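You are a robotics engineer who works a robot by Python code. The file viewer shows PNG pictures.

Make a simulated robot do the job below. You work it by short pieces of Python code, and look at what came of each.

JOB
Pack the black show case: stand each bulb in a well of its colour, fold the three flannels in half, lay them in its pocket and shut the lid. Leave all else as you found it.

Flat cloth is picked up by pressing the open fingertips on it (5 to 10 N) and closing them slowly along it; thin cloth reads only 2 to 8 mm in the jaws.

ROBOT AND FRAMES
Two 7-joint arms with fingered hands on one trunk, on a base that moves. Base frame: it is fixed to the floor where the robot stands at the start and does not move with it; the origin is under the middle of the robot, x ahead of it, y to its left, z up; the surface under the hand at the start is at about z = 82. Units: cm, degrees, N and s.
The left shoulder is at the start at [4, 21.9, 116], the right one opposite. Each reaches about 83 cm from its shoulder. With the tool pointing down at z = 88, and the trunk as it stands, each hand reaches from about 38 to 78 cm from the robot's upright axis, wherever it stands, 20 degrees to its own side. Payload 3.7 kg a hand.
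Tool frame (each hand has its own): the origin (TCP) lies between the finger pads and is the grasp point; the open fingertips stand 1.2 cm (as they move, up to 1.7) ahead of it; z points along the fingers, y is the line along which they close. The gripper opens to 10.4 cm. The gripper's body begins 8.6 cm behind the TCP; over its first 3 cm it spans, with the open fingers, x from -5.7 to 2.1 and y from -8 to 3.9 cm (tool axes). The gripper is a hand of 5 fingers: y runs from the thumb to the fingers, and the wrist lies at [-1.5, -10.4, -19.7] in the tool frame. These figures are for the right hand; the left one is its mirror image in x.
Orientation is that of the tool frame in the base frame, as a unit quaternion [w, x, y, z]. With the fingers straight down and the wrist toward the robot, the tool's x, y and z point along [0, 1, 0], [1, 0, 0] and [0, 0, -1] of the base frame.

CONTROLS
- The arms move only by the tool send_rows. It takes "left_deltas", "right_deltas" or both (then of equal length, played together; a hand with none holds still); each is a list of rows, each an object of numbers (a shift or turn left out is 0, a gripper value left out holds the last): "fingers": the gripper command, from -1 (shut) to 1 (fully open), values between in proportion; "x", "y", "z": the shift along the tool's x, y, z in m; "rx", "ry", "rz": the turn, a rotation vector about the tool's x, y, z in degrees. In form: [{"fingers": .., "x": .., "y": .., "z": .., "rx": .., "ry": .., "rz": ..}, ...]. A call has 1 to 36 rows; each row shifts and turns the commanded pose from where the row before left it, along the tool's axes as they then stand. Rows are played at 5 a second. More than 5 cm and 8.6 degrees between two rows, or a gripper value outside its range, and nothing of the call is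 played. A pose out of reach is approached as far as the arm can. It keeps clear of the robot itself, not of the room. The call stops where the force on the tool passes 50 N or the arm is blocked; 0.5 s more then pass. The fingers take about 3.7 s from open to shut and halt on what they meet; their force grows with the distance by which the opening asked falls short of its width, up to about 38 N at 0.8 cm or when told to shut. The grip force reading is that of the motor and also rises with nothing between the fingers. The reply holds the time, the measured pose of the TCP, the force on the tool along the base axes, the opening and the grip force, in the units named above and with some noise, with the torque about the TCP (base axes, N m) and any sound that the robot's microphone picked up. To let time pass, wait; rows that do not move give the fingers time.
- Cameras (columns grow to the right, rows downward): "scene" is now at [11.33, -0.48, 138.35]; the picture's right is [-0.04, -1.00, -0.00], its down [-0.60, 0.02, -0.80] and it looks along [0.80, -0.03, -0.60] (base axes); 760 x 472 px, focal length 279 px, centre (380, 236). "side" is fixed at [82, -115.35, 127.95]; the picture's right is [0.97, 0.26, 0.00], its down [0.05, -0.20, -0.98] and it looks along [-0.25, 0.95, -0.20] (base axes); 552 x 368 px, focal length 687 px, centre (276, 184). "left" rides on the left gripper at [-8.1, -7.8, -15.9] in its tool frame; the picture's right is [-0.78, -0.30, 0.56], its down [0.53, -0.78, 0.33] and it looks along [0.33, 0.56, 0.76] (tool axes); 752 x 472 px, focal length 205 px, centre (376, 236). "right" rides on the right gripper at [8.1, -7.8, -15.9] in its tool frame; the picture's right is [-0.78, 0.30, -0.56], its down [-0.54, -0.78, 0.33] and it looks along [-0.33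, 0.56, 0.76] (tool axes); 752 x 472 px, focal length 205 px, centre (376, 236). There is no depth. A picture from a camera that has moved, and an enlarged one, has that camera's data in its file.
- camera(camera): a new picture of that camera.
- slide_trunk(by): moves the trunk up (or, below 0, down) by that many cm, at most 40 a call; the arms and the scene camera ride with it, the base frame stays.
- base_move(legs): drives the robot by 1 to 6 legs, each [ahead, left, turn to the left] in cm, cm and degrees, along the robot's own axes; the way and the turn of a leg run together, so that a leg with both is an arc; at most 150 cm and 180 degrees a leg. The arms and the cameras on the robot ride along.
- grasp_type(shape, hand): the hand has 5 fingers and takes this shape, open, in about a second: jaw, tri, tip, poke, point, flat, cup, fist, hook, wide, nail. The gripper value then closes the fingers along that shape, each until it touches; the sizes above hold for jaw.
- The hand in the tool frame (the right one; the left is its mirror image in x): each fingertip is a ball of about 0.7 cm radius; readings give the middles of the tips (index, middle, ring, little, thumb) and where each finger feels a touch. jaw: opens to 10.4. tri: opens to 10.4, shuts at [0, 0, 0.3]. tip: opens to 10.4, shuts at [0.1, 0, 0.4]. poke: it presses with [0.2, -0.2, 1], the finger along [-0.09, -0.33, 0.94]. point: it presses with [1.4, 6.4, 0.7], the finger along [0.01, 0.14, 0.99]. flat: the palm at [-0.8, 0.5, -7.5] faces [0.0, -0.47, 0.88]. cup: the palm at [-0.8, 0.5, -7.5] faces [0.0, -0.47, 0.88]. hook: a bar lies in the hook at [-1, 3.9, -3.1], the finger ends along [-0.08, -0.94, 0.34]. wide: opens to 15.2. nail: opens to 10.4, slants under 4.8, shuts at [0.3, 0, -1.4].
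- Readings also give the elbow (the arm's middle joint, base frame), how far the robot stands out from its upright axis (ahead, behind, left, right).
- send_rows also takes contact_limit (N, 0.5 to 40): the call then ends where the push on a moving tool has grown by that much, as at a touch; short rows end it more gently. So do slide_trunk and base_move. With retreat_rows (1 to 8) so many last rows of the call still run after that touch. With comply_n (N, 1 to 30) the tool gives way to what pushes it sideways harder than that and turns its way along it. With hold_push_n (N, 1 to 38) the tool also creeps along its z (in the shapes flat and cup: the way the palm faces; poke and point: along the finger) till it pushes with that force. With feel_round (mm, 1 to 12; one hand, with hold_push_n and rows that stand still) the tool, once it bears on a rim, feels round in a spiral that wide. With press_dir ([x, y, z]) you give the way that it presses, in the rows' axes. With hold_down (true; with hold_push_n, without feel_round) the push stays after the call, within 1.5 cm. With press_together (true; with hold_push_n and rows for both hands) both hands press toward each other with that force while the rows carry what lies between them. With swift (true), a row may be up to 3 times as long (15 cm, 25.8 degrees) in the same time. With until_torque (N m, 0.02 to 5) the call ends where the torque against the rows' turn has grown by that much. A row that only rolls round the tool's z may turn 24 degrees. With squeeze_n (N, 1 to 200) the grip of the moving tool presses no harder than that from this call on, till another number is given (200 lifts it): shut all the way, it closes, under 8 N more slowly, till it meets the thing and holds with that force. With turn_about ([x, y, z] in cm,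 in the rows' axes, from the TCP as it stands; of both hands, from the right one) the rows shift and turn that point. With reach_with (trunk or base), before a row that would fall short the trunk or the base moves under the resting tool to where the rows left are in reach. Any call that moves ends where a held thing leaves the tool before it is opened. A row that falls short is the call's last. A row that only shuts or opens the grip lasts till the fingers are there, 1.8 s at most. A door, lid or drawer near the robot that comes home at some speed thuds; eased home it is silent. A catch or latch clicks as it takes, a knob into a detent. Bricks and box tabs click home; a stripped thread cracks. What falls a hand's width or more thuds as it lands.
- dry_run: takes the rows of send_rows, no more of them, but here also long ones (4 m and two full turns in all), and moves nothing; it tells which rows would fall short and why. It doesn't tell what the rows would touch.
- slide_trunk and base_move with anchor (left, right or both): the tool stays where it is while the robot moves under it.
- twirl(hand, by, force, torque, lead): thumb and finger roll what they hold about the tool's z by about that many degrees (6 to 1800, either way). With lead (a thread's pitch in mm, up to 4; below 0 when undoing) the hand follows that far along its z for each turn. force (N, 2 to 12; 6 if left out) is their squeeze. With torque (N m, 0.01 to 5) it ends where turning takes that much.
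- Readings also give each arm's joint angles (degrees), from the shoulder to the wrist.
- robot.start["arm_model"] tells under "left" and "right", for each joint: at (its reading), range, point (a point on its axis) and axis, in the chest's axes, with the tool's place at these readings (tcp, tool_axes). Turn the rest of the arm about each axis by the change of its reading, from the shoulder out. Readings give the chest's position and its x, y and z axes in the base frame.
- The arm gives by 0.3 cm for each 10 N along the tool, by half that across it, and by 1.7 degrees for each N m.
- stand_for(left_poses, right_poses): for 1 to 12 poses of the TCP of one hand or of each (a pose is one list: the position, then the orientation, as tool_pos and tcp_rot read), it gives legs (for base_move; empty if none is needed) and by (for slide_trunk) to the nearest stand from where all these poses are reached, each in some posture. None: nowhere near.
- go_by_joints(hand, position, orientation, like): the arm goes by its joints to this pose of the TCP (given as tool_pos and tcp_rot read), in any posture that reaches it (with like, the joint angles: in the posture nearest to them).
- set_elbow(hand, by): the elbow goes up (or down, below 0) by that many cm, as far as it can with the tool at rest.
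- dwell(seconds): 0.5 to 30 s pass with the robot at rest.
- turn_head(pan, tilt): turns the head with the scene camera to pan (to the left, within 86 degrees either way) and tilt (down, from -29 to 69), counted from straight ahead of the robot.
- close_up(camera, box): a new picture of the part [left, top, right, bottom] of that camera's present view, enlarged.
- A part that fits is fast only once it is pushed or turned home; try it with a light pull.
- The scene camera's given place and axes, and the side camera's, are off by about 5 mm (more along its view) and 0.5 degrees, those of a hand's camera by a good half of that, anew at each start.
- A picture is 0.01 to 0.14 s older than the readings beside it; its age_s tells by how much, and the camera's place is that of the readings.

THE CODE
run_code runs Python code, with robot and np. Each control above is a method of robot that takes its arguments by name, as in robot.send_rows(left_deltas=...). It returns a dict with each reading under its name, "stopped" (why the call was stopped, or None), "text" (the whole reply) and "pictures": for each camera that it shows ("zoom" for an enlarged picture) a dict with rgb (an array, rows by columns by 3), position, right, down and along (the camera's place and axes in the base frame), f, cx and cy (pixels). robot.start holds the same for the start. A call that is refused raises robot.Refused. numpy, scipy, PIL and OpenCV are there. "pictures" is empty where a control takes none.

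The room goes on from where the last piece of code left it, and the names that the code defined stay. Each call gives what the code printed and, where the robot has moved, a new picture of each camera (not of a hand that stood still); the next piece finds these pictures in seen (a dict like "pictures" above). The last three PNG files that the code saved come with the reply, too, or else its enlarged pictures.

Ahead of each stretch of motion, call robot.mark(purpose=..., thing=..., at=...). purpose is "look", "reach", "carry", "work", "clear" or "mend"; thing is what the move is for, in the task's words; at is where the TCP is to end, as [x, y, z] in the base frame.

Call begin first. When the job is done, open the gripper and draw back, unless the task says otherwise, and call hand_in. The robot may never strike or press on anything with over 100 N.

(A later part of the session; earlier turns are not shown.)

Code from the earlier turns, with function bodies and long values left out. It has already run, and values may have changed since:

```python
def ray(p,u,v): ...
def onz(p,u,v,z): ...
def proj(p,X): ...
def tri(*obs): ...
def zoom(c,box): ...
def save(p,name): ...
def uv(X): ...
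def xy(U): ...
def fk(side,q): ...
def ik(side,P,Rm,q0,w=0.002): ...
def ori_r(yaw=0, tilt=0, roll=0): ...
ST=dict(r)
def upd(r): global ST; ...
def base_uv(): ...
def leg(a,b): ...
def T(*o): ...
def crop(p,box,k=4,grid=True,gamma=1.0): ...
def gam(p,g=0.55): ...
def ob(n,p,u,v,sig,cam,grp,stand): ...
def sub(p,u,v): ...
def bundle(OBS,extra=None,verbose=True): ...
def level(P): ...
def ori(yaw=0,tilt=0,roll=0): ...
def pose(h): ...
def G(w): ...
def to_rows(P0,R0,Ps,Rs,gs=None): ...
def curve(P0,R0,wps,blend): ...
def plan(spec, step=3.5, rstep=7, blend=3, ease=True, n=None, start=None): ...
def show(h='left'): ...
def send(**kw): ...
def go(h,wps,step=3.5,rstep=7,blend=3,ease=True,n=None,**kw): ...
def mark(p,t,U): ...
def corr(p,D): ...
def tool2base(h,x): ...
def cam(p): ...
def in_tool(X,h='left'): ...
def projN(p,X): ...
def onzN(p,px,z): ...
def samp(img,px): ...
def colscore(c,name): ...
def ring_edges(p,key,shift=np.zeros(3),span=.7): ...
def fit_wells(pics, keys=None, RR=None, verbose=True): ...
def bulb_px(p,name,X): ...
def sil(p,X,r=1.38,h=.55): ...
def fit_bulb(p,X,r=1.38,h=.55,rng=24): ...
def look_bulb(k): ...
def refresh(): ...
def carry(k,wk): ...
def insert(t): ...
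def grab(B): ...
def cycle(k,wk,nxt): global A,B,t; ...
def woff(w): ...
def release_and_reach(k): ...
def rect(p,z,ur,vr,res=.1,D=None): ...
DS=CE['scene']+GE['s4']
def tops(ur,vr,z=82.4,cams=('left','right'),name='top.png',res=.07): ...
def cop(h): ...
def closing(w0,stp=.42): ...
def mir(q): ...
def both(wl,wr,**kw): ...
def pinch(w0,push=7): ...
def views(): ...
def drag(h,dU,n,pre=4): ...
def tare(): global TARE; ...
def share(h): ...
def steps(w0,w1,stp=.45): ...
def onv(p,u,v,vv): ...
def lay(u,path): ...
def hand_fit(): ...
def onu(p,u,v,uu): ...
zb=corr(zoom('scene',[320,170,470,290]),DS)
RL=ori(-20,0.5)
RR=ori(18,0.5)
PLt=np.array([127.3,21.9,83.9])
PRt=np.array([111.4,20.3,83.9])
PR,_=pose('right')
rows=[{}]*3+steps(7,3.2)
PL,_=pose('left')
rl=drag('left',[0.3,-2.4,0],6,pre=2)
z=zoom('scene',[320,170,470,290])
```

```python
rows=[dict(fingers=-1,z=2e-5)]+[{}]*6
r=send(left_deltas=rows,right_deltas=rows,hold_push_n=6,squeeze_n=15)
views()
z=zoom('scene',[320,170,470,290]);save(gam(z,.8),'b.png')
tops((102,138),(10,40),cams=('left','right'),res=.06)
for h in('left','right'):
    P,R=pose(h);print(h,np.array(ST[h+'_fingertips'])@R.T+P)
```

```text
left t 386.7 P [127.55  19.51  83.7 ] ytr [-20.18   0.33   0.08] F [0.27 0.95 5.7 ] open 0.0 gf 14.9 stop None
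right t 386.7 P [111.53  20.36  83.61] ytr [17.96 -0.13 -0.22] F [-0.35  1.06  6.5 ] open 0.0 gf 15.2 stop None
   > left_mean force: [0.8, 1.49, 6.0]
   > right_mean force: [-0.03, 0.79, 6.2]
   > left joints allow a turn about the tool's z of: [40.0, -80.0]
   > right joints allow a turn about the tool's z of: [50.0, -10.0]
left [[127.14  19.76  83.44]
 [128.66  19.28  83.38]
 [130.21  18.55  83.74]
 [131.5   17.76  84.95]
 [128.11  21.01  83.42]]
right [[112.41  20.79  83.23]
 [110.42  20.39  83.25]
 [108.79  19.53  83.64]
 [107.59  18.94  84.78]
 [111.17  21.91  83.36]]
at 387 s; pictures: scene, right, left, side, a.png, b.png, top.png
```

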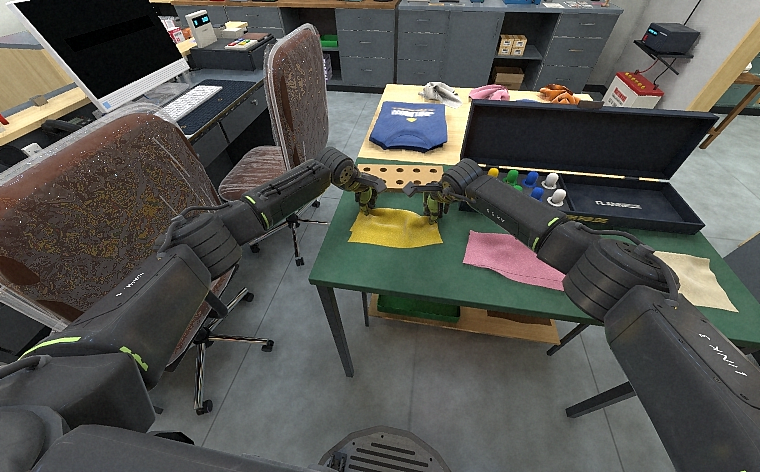

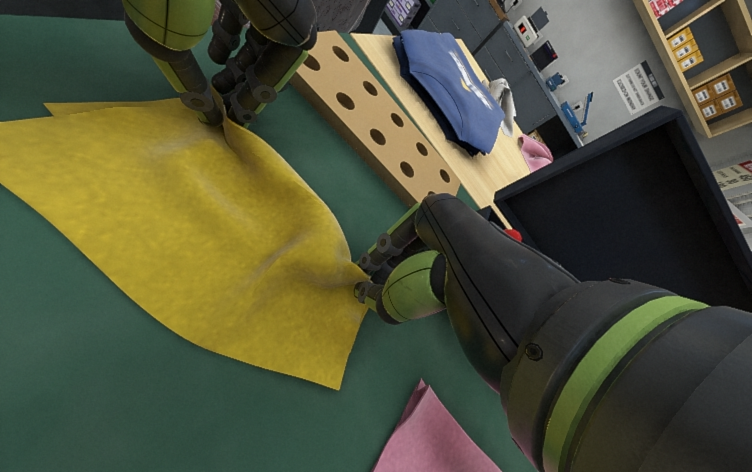

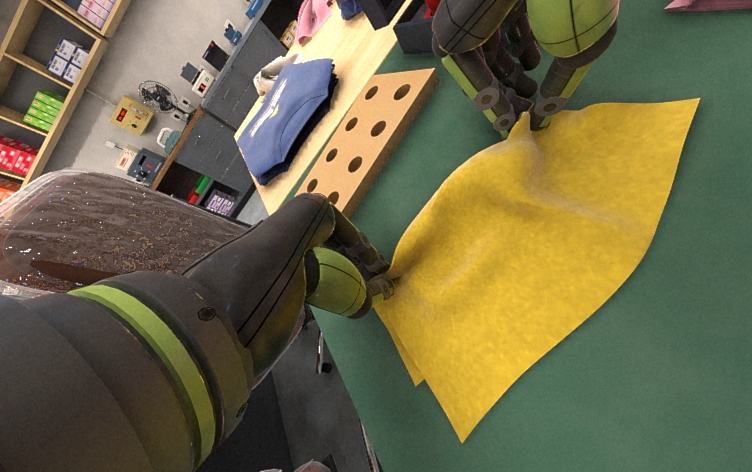

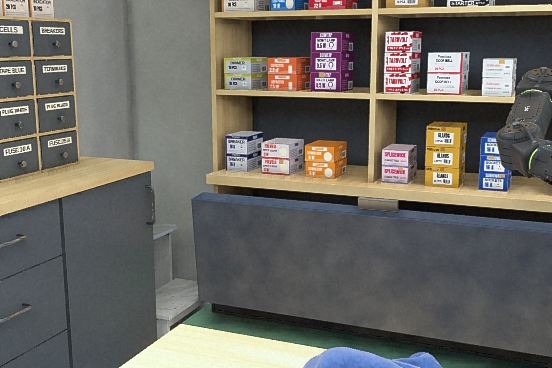

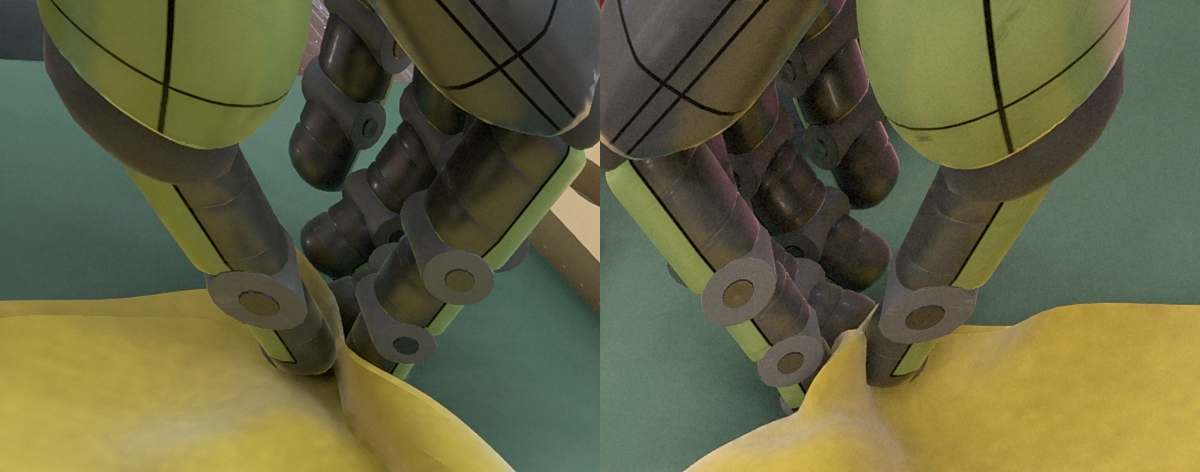

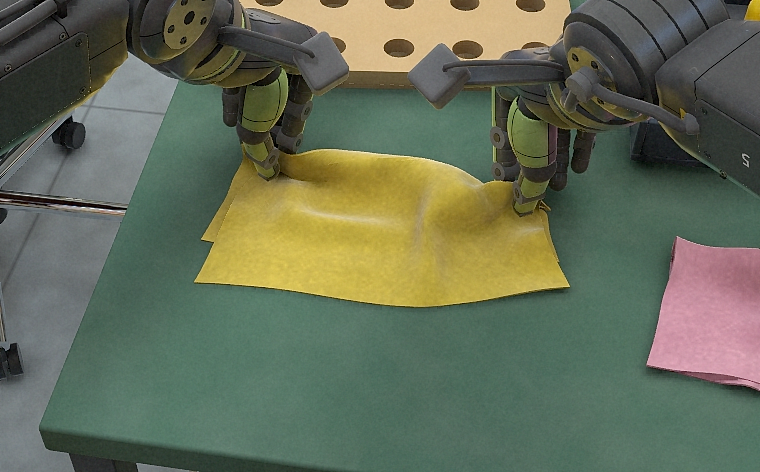

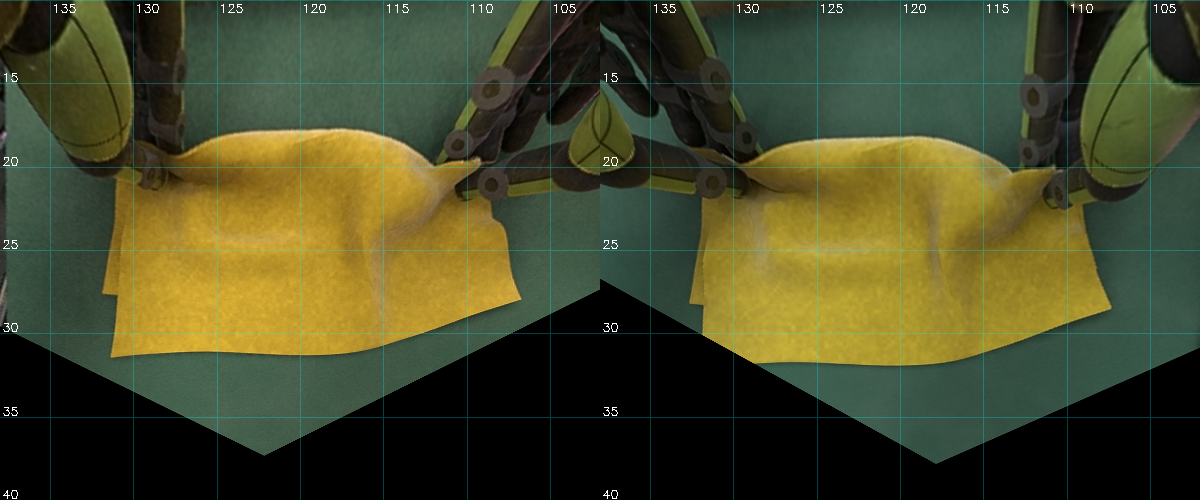

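```python
z=zoom('scene',[410,205,450,250]);save(gam(z,.8),'a.png')
z=zoom('right',[310,250,420,400]);save(gam(z,.7),'b.png')
z=zoom('scene',[350,195,390,245]);save(gam(z,.8),'c.png')
```

```text
at 387 s; pictures: a.png, b.png, c.png
```

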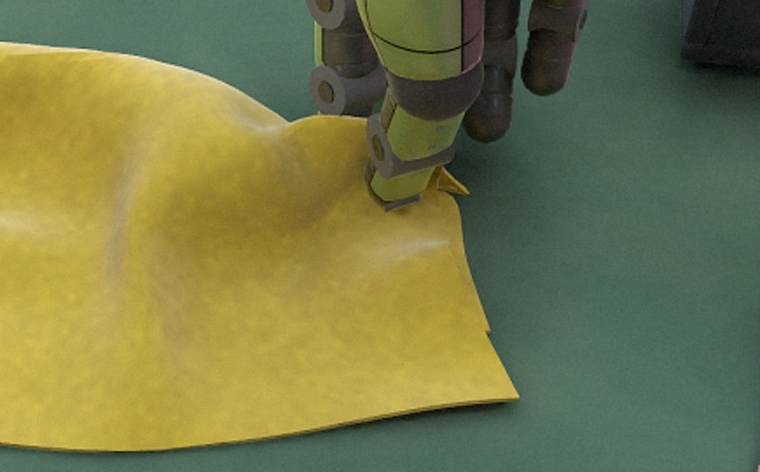

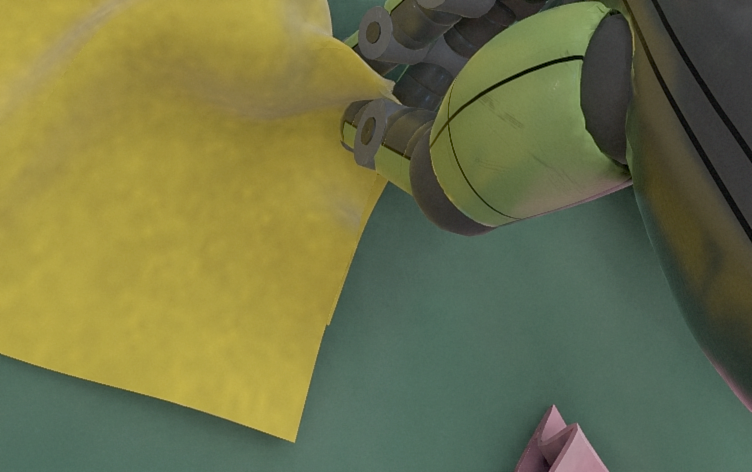

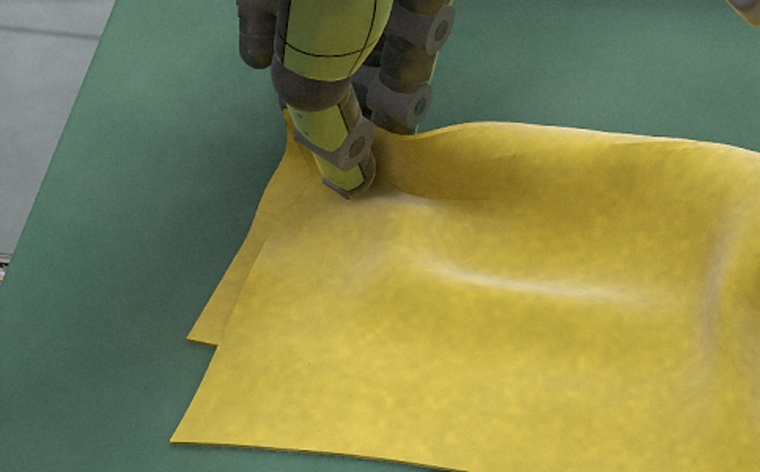

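```python
mark('carry','yellow flannel',[128.2,30,98.5])
RL=ori(-20,.5);RR=ori(18,.5)
r=both([([127.7,20.8,88],RL),([128.1,24.5,94.5],RL),([128.2,30,99],RL)],
       [([111.1,21.4,88],RR),([110.4,24.7,94.5],RR),([110.3,30,99],RR)],step=1.7,blend=2)
views()
z=zoom('scene',[320,160,470,280]);save(gam(z,.8),'b.png')
```

```text
left t 389.9 P [128.17  30.05  98.67] ytr [-20.04   0.47   0.  ] F [-2.63 -0.68  0.3 ] open 0.0 gf 15.2 stop None
right t 389.9 P [110.32  30.04  98.72] ytr [17.84  0.35  0.09] F [ 3.42 -0.62 -0.8 ] open 0.0 gf 15.2 stop None
   > left joints allow a turn about the tool's z of: [110.0, -150.0]
   > right joints allow a turn about the tool's z of: [120.0, -30.0]
at 391 s; pictures: scene, right, left, side, a.png, b.png
```

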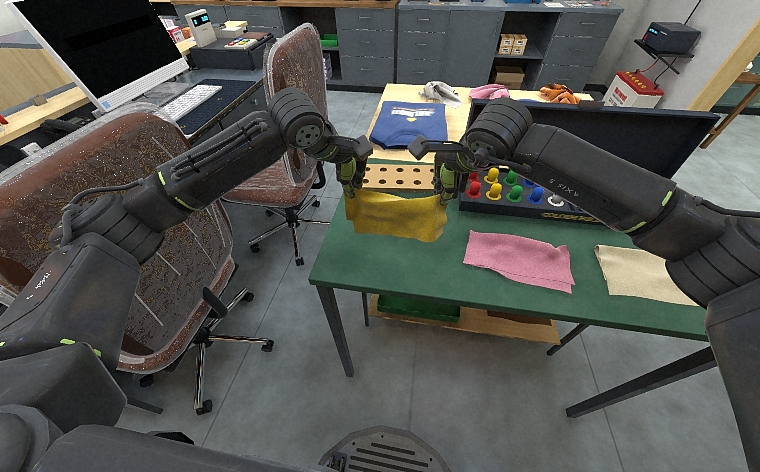

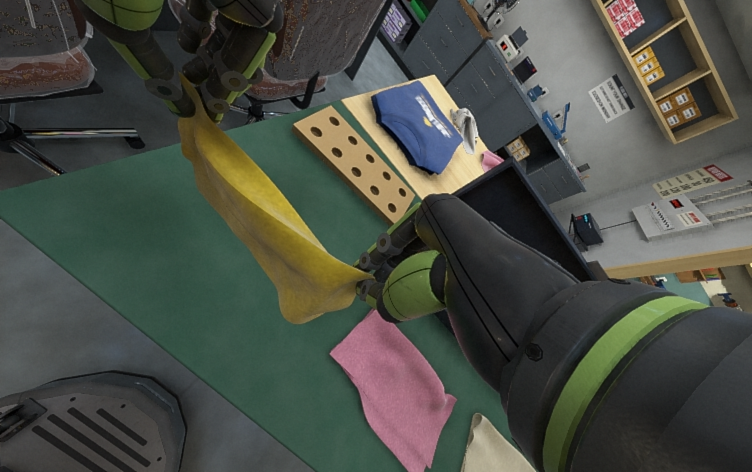

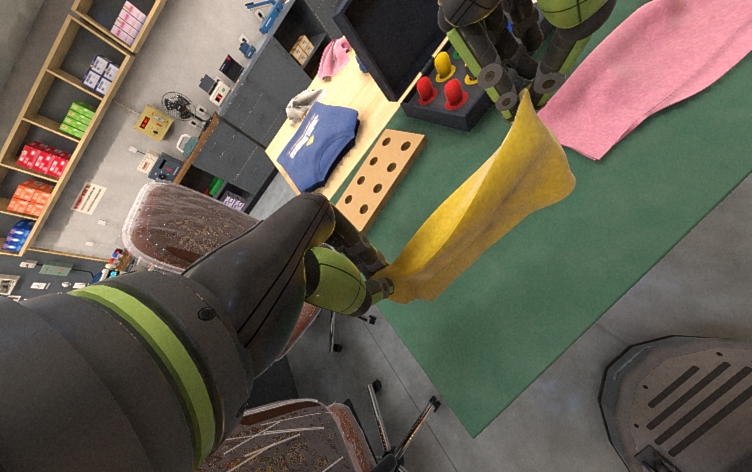

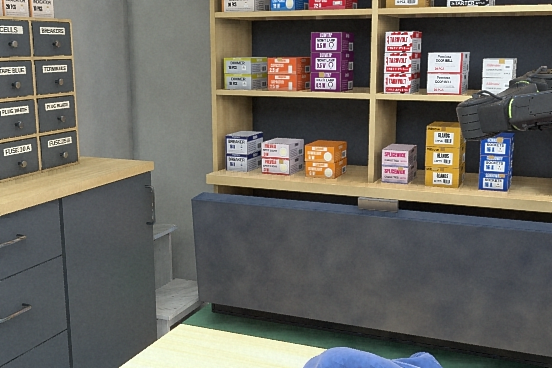

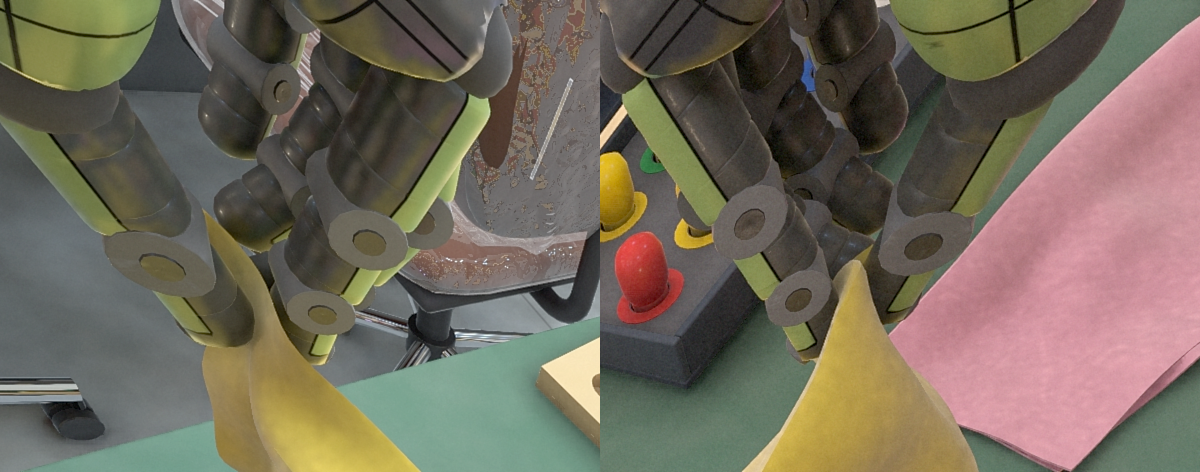

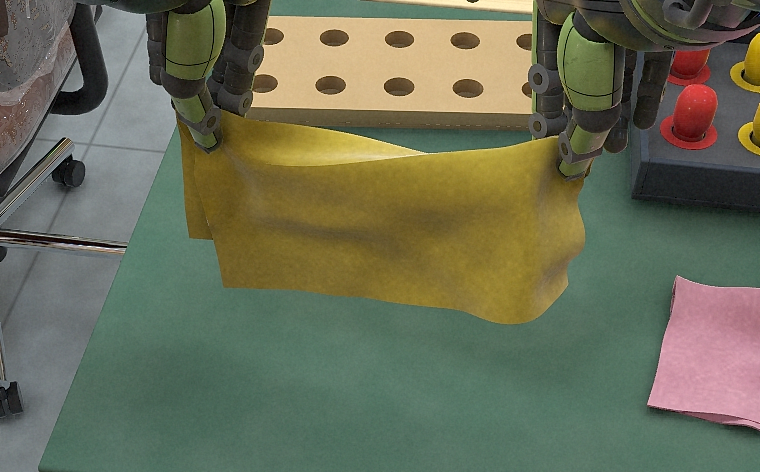

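```python
mark('mend','yellow flannel',[127.9,25,84.3])
RL=ori(-20,3);RR=ori(18,3)
r=both([([127.9,35.5,96.3],RL),([127.9,32,90.8],RL),([127.9,27.5,86],RL),([127.9,25,84.5],RL)],
       [([110.6,35.5,96.3],RR),([110.6,32,90.8],RR),([110.6,27.7,86],RR),([110.6,25.3,84.3],RR)],step=1.7,blend=2)
views()
z=zoom('scene',[320,180,470,300]);save(gam(z,.8),'b.png')
tops((102,138),(14,44),cams=('left','right'),res=.06)
```

```text
left t 394.6 P [127.95  24.89  84.62] ytr [-19.7    2.97  -0.09] F [-1.43 -0.61  2.4 ] open 0.0 gf 15.4 stop None
right t 394.6 P [110.5   25.26  84.26] ytr [18.3   2.99 -0.03] F [ 2.15 -0.2  -0.4 ] open 0.0 gf 14.9 stop None
   > left joints allow a turn about the tool's z of: [70.0, -120.0]
   > right joints allow a turn about the tool's z of: [90.0, -20.0]
at 395 s; pictures: scene, right, left, side, a.png, b.png, top.png
```

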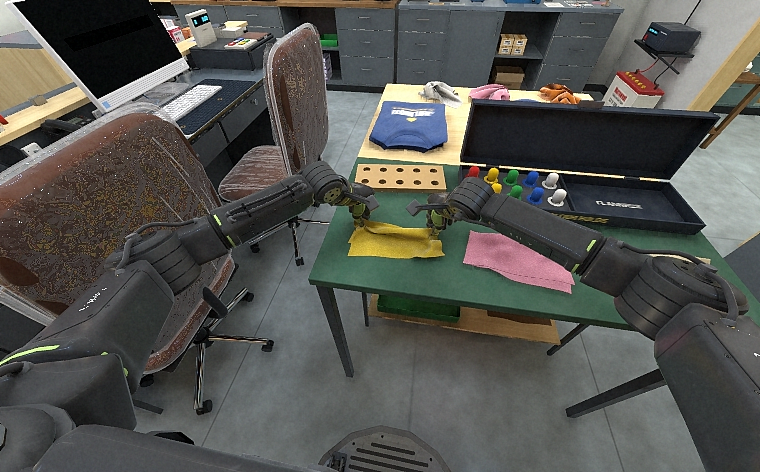

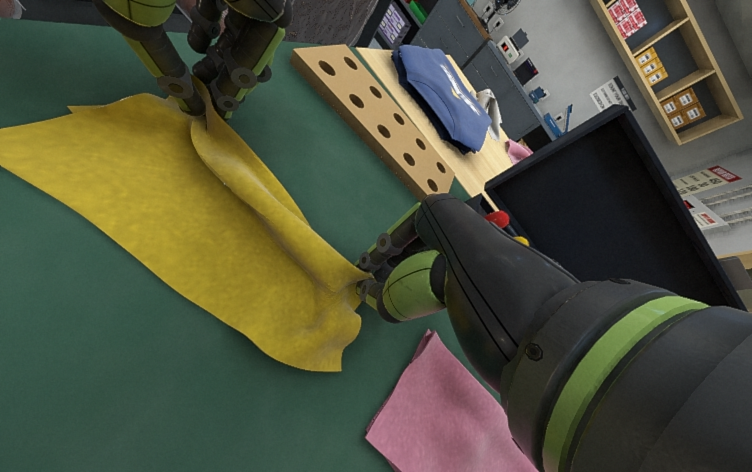

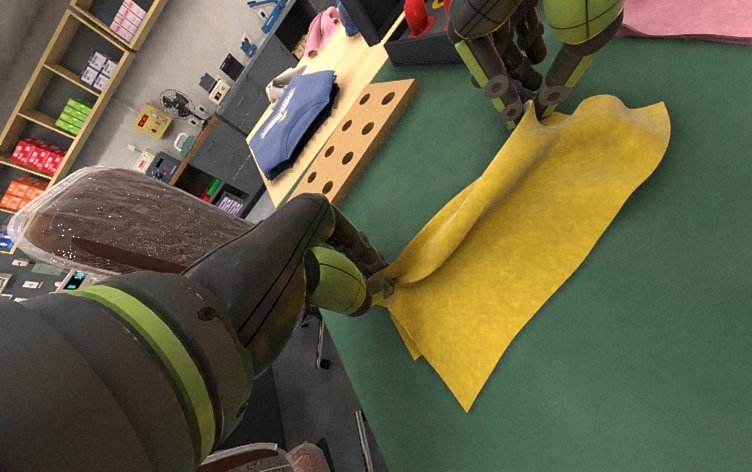

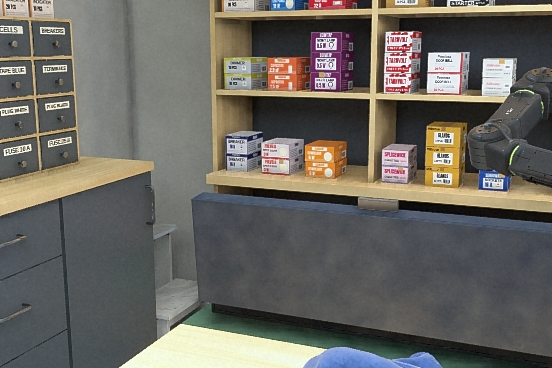

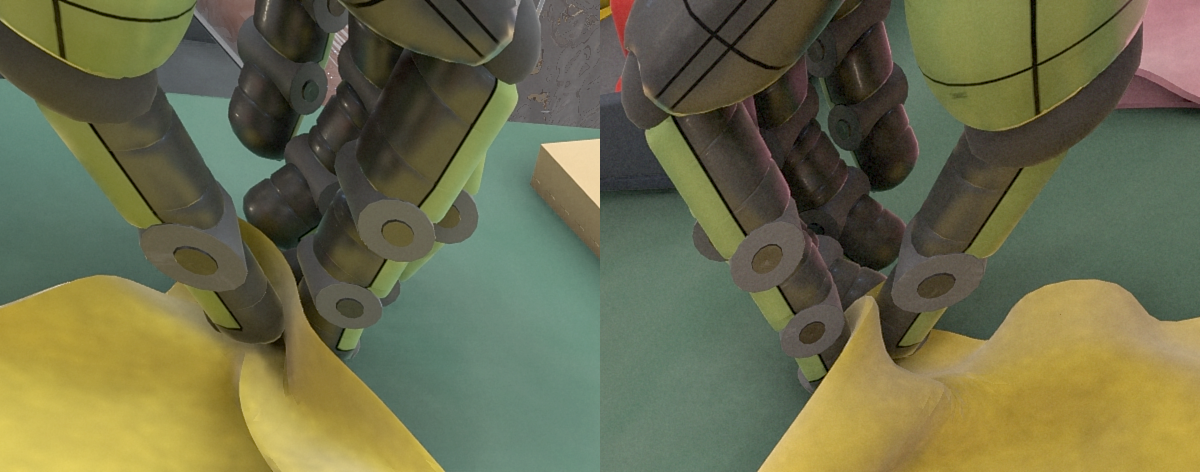

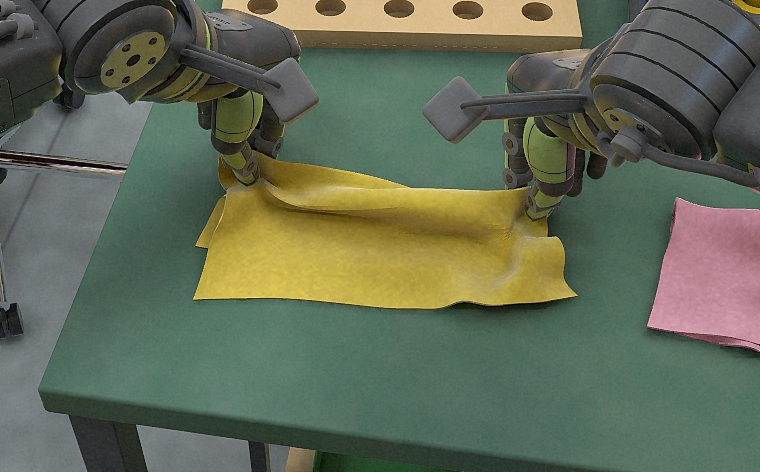

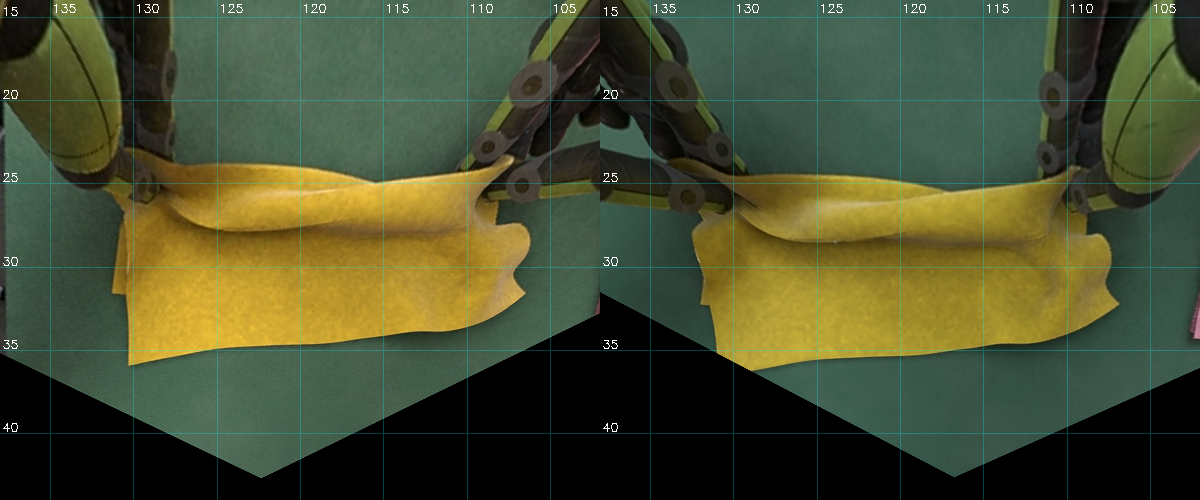

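```python
RL=ori(-20,-8);RR=ori(18,-8)
midR=np.array([-1.1,3.4,0.35]);midL=midR*[-1,1,1]
PLt=np.array([127.6,33.6,83.4])-RL@midL;PRt=np.array([110.6,32.6,83.4])-RR@midR
print(PLt,PRt)
mark('mend','yellow flannel',PLt)
PL,R1=pose('left');PR,R2=pose('right')
r=send(left_deltas=[dict(fingers=G(3),z=-.002)]*4,right_deltas=[dict(fingers=G(3),z=-.002)]*4)
r=both([([127.9,25.2,88.5],ori(-20,0),G(5.5)),([127.7,PLt[1]-.7,88.0],RL,G(5.5)),(PLt,RL,G(5.5))],
       [([110.6,25.6,88.5],ori(18,0),G(5.5)),([110.6,PRt[1]-.7,88.0],RR,G(5.5)),(PRt,RR,G(5.5))],step=2.4,blend=2)
z=zoom('scene',[320,180,470,300]);save(gam(z,.8),'b.png')
tops((102,138),(14,44),cams=('left','right'),res=.06)
for h in('left','right'):
    P,R=pose(h);print(h,np.array(ST[h+'_fingertips'])@R.T+P)
```

```text
[127.7   37.09  84.22] [110.62  36.1   84.22]
left t 395.9 P [127.96  24.92  85.29] ytr [-19.71   3.06   0.05] F [ 0.11 -0.79  0.8 ] open 3.13 gf 0.0 stop None
right t 395.9 P [110.44  25.3   85.07] ytr [18.3   2.98 -0.15] F [ 0.47 -0.44 -0.8 ] open 2.94 gf 0.1 stop None
   > left joints allow a turn about the tool's z of: [70.0, -120.0]
   > right joints allow a turn about the tool's z of: [90.0, -20.0]
left t 398.8 P [127.75  37.1   84.23] ytr [-20.13  -7.68  -0.04] F [ 0.3  -0.66  1.  ] open 5.37 gf 0.1 stop None
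right t 398.8 P [110.66  36.11  84.16] ytr [17.86 -8.17 -0.  ] F [ 0.37 -0.45 -0.6 ] open 5.51 gf 0.1 stop None
   > left joints allow a turn about the tool's z of: [140.0, -160.0]
   > right joints allow a turn about the tool's z of: [120.0, -30.0]
left [[126.07  34.26  83.37]
 [127.61  33.53  83.41]
 [129.21  32.9   83.68]
 [130.48  32.04  84.93]
 [128.96  40.41  84.33]]
right [[112.35  33.02  83.32]
 [110.72  32.53  83.22]
 [109.15  31.93  83.58]
 [107.78  31.15  84.81]
 [109.6   39.4   84.32]]
at 399 s; pictures: scene, right, left, side, b.png, top.png
```

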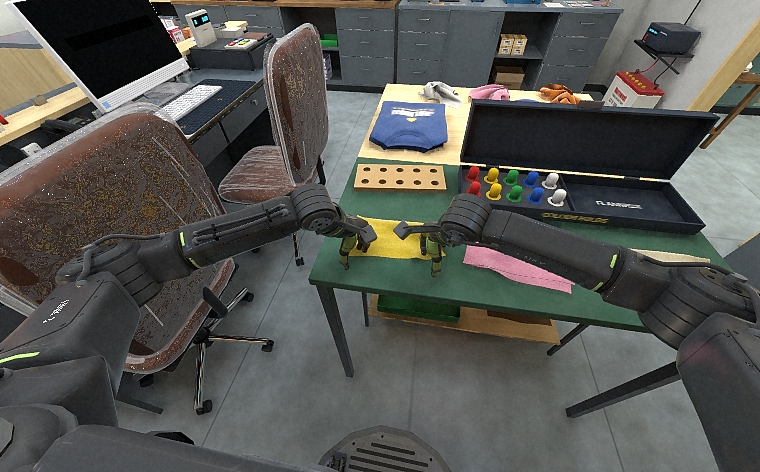

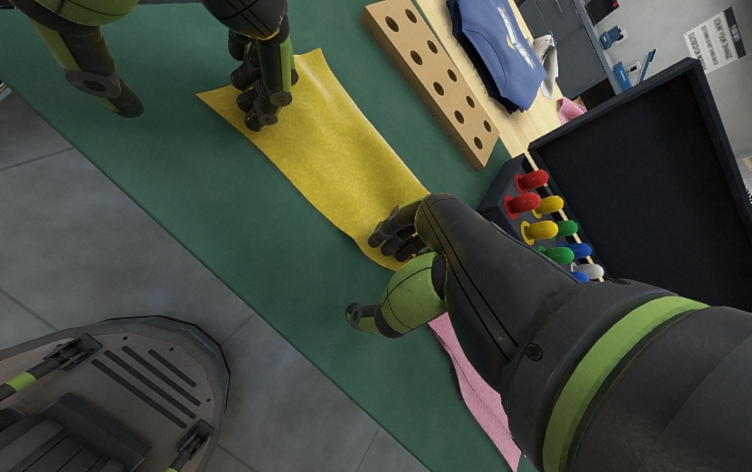

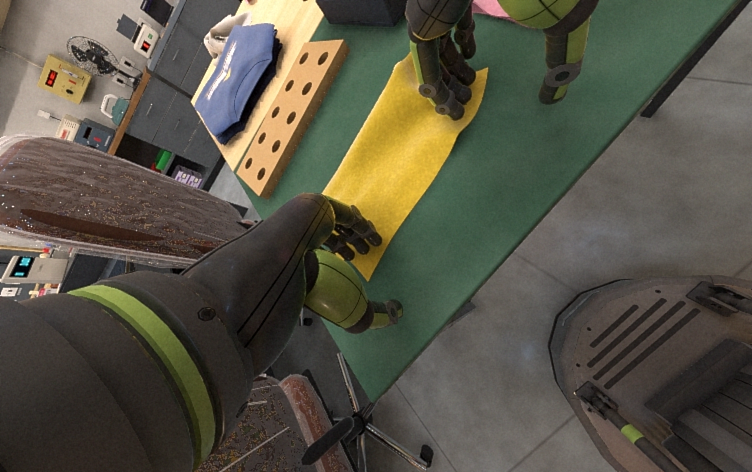

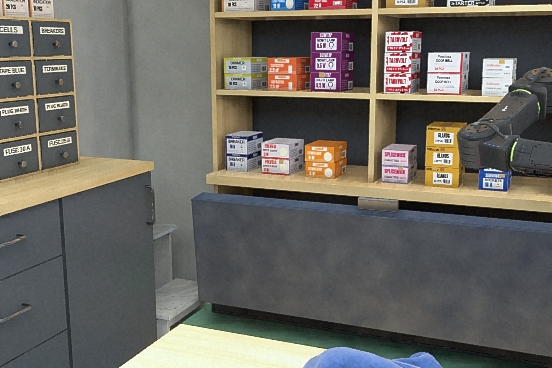

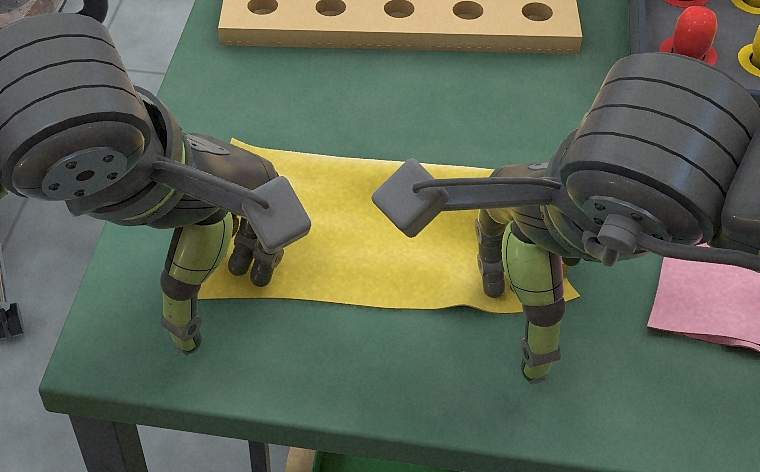

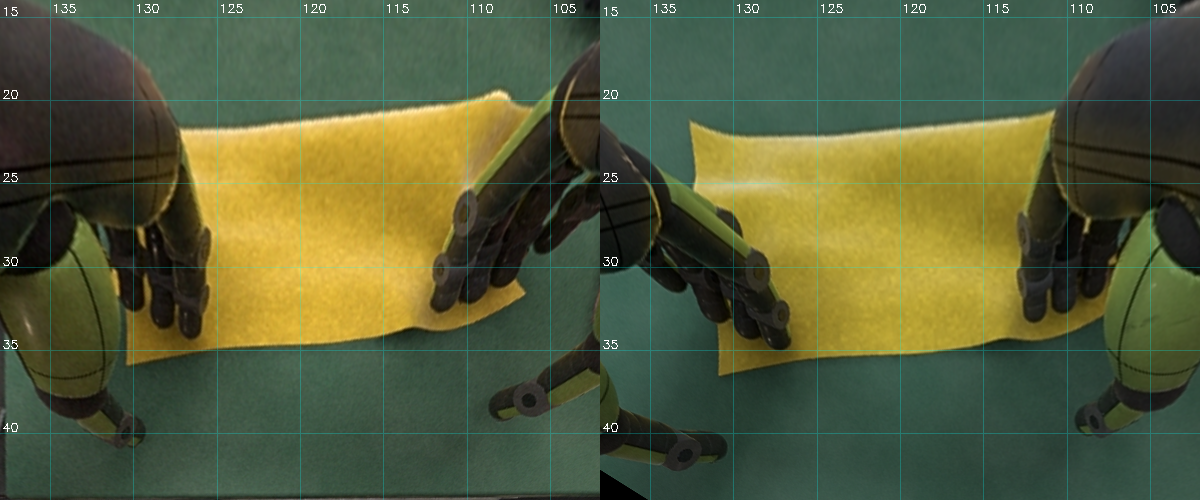

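```python
zb=corr(zoom('scene',[320,180,470,300]),DS)
for (x,y) in [(240,140),(300,153),(400,161),(480,168)]:
    print('scene app',uv(onz(zb,x,y,82.4)),uv(onz(zb,x,y,84.4)))
print(uv(zb['position']),uv(robot.camera(camera='left')['pictures']['left']['position']))
zl=zoom('left',[360,30,500,140]);save(gam(zl,.7),'a.png')
zr=zoom('right',[180,30,380,170]);save(gam(zr,.7),'b.png')
```

```text
scene app [130.79  21.57  82.4 ] [130.2   23.58  84.4 ]
scene app [126.28  22.19  82.4 ] [125.85  24.17  84.4 ]
scene app [119.17  21.84  82.4 ] [119.01  23.84  84.4 ]
scene app [113.57  21.62  82.4 ] [113.61  23.63  84.4 ]
[114.62  76.69 137.22] [122.27  45.07 101.11]
at 399 s; pictures: a.png, b.png
```

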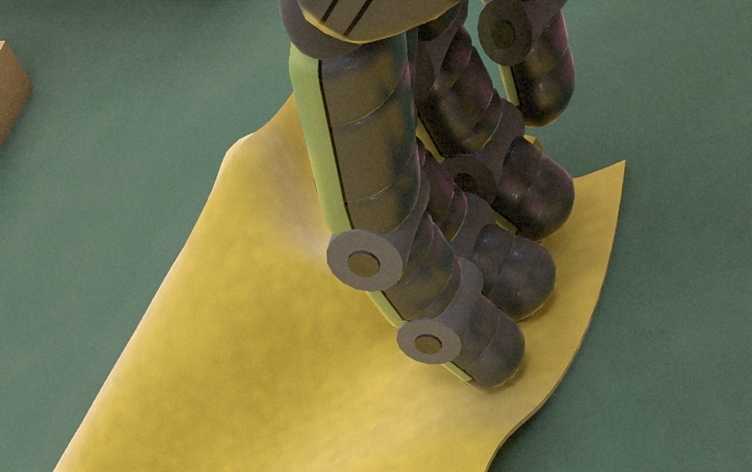

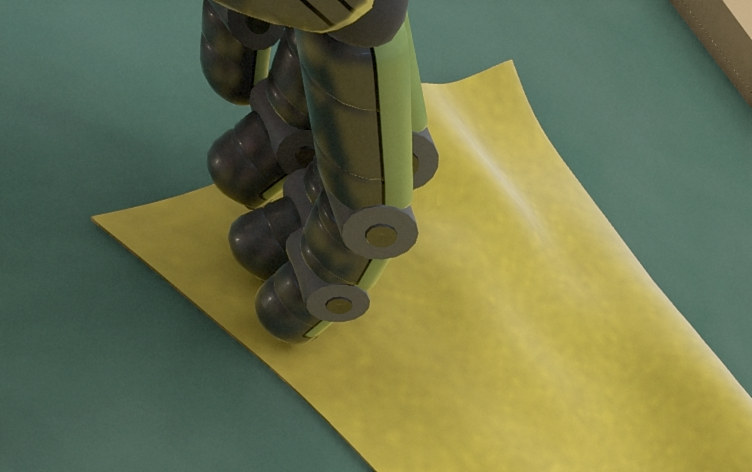

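```python
PL,_=pose('left')
mark('mend','yellow flannel',PL+[0,5,0])
r=send(left_deltas=drag('left',[0.4,5,0],11,pre=3),right_deltas=drag('right',[-.4,7,0],11,pre=3),hold_push_n=5)
z=zoom('scene',[320,180,470,300]);save(gam(z,.8),'b.png')
tops((102,138),(14,44),cams=('left','right'),res=.06)
```

```text
left t 402.1 P [128.18  42.13  83.96] ytr [-20.1   -7.53  -0.13] F [-0.07 -1.63  3.8 ] open 5.43 gf 0.0 stop None
right t 402.1 P [110.24  43.02  83.89] ytr [17.99 -7.47  0.18] F [ 0.57 -2.54  2.9 ] open 5.59 gf 0.0 stop None
   > left_touch: [[-1.0, 3.69, 1.23], -, -, -, -]
   > right_touch: [[1.03, 4.04, 1.18], -, -, -, -]
   > left joints allow a turn about the tool's z of: [200.0, -130.0]
   > right joints allow a turn about the tool's z of: [310.0, -40.0]
at 402 s; pictures: scene, right, left, side, b.png, top.png
```

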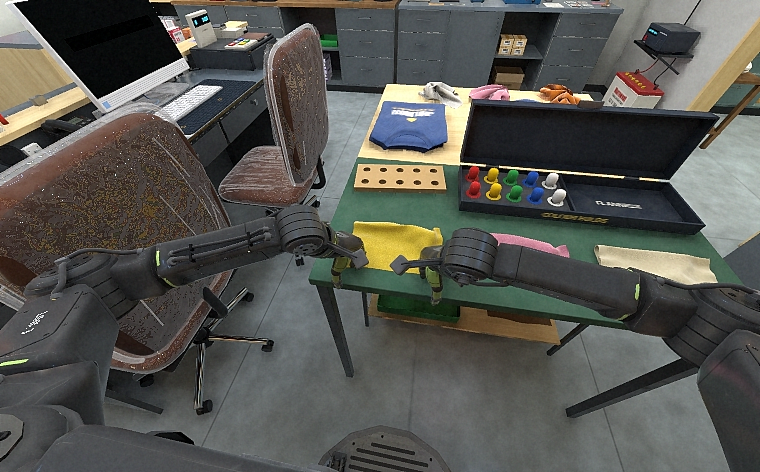

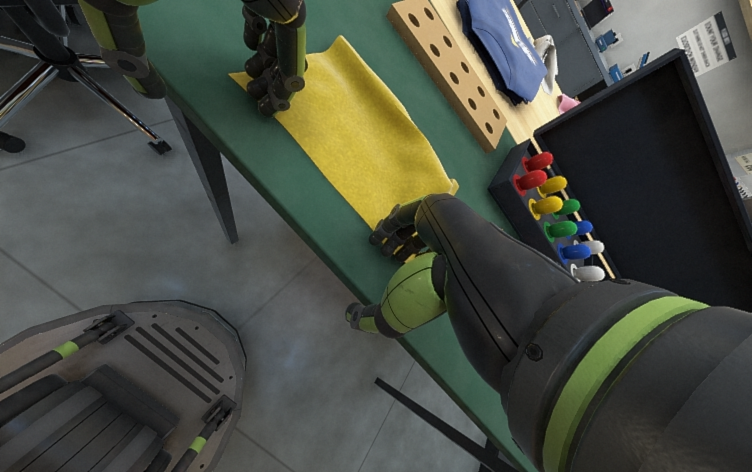

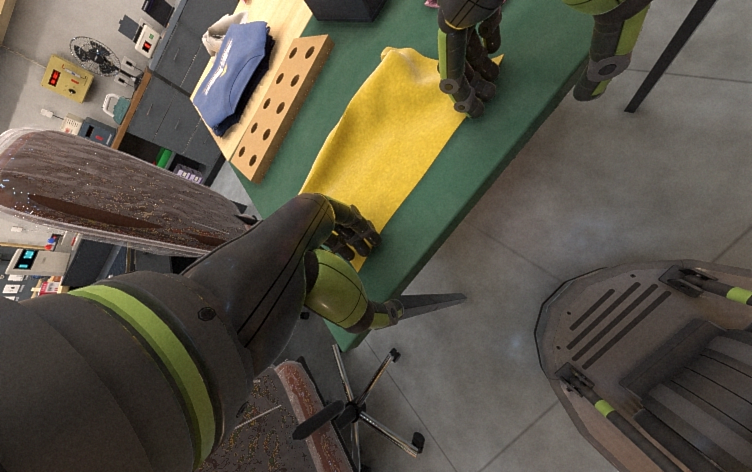

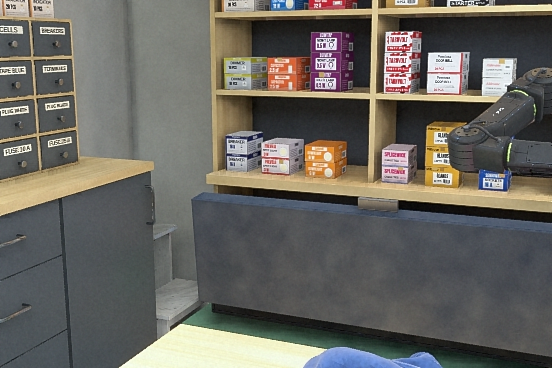

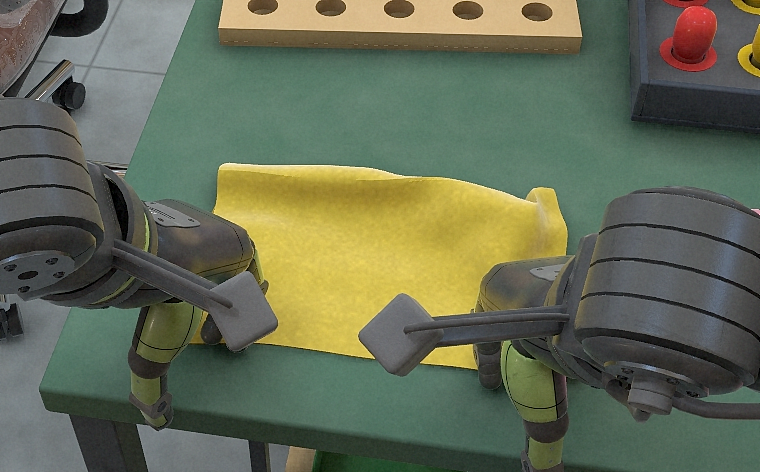

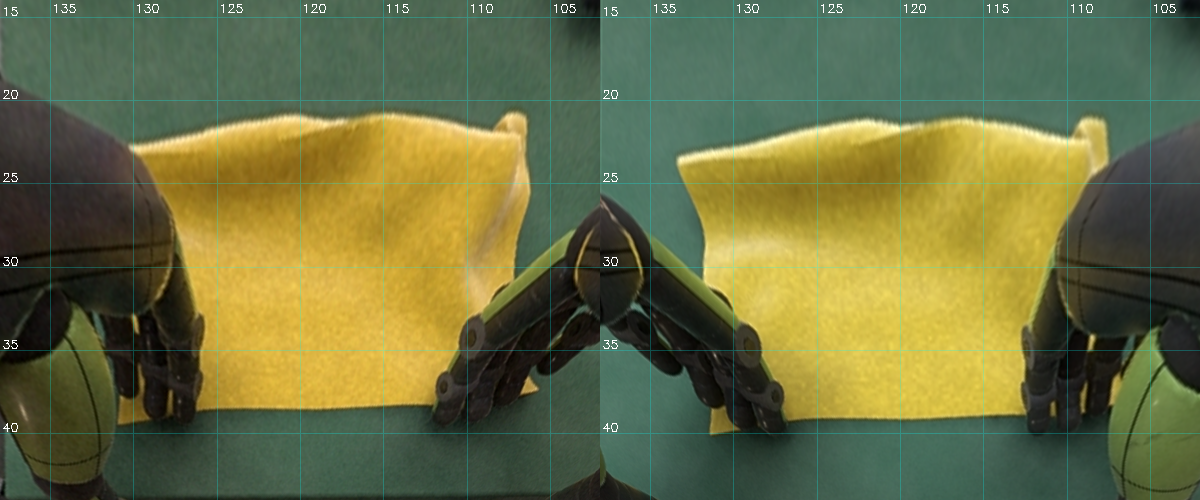

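```python
zs=zoom('scene',[405,205,450,245]);save(gam(zs,.8),'a.png')
zl=zoom('left',[350,25,470,105]);save(gam(zl,.7),'b.png')
zr=zoom('right',[290,20,490,220]);save(gam(zr,.7),'c.png')
zb=corr(zoom('scene',[320,180,470,300]),DS)
for (x,y) in [(220,164),(300,164),(400,175),(480,185),(525,200),(543,187)]:
    print('scene app',uv(onz(zb,x,y,82.4)),uv(onz(zb,x,y,84.9)))
```

```text
scene app [131.66  24.19  82.4 ] [130.88  26.59  84.9 ]
scene app [126.09  23.28  82.4 ] [125.56  25.72  84.9 ]
scene app [119.01  23.22  82.4 ] [118.81  25.66  84.9 ]
scene app [113.44  23.28  82.4 ] [113.5   25.72  84.9 ]
scene app [110.32  24.21  82.4 ] [110.51  26.6   84.9 ]
scene app [109.16  22.78  82.4 ] [109.41  25.24  84.9 ]
at 402 s; pictures: a.png, b.png, c.png
```

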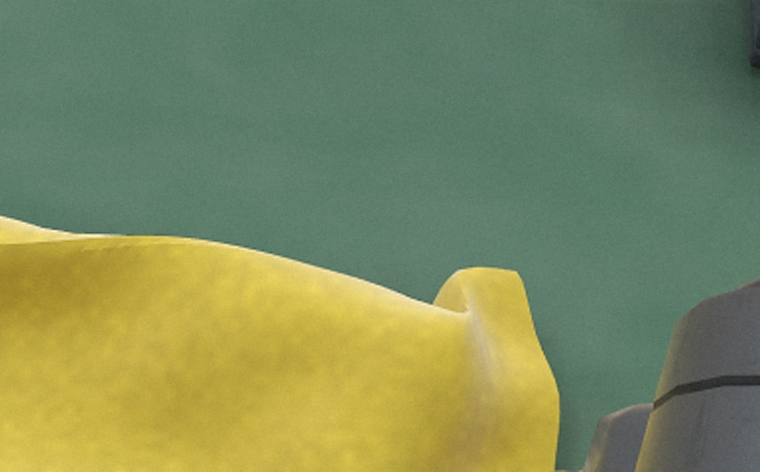

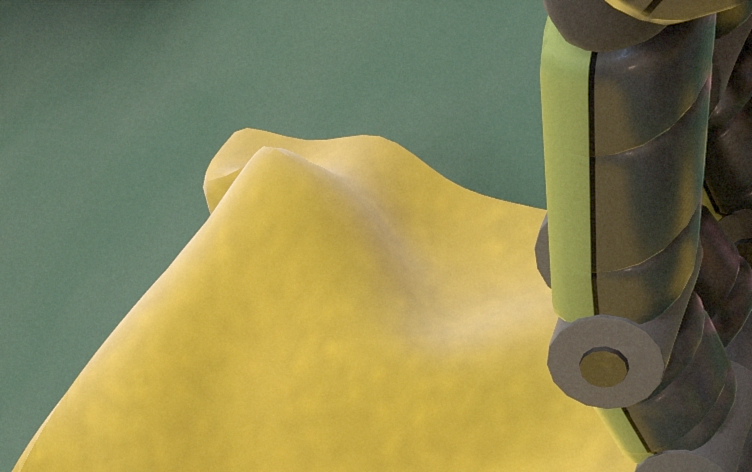

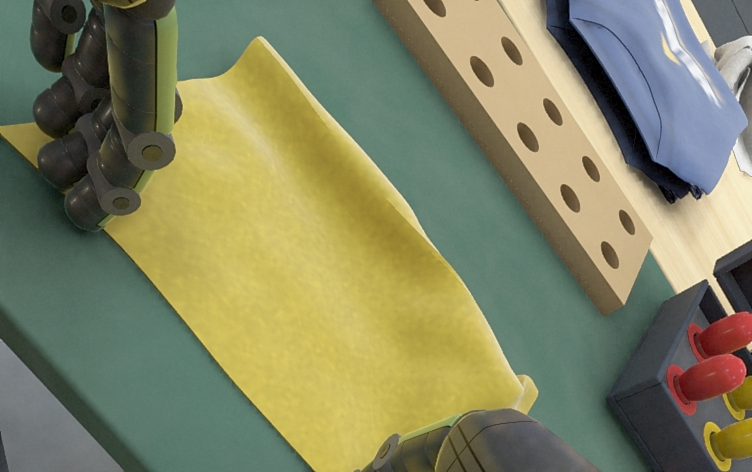

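```python
RL=ori(-20,1);RR=ori(18,1)
th=np.array([0,-5.2,0.3])
PLt=np.array([129.2,30.2,83.55])-RL@th;PRt=np.array([109.7,29.5,83.55])-RR@th
print(PLt,PRt)
mark('reach','yellow flannel',PLt)
PL,_=pose('left');PR,_=pose('right')
r=both([(PL+[0,-1,5.2],ori(-20,-5),G(9)),([PLt[0],PLt[1]+1,89.2],RL,G(9)),(PLt+[0,0,1.5],RL,G(9)),(PLt,RL,G(9))],
       [(PR+[0,-1,5.2],ori(18,-5),G(9)),([PRt[0],PRt[1]+1,89.2],RR,G(9)),(PRt+[0,0,1.5],RR,G(9)),(PRt,RR,G(9))],step=2.6,blend=2)
z=zoom('scene',[320,180,470,300]);save(gam(z,.8),'b.png')
tops((102,138),(14,44),cams=('left','right'),res=.06)
for h in('left','right'):
    P,R=pose(h);print(h,np.array(ST[h+'_fingertips'])@R.T+P)
```

```text
[127.42  25.32  83.94] [111.31  24.56  83.94]
left t 405.3 P [127.33  25.32  83.7 ] ytr [-20.29   0.72  -0.05] F [ 0.23 -0.88  0.8 ] open 9.04 gf 0.2 stop None
right t 405.3 P [111.32  24.62  83.61] ytr [18.07  0.55 -0.28] F [ 0.16 -0.38  0.  ] open 9.42 gf 0.1 stop None
   > left joints allow a turn about the tool's z of: [70.0, -110.0]
   > right joints allow a turn about the tool's z of: [80.0, -20.0]
left [[124.93  20.68  83.29]
 [126.53  19.93  83.37]
 [128.08  19.39  83.73]
 [129.68  19.04  85.36]
 [129.17  30.33  83.34]]
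right [[113.42  20.19  83.06]
 [111.86  19.25  83.16]
 [110.34  18.9   83.54]
 [108.83  18.35  85.31]
 [109.66  29.69  83.27]]
at 405 s; pictures: scene, right, left, side, b.png, top.png
```

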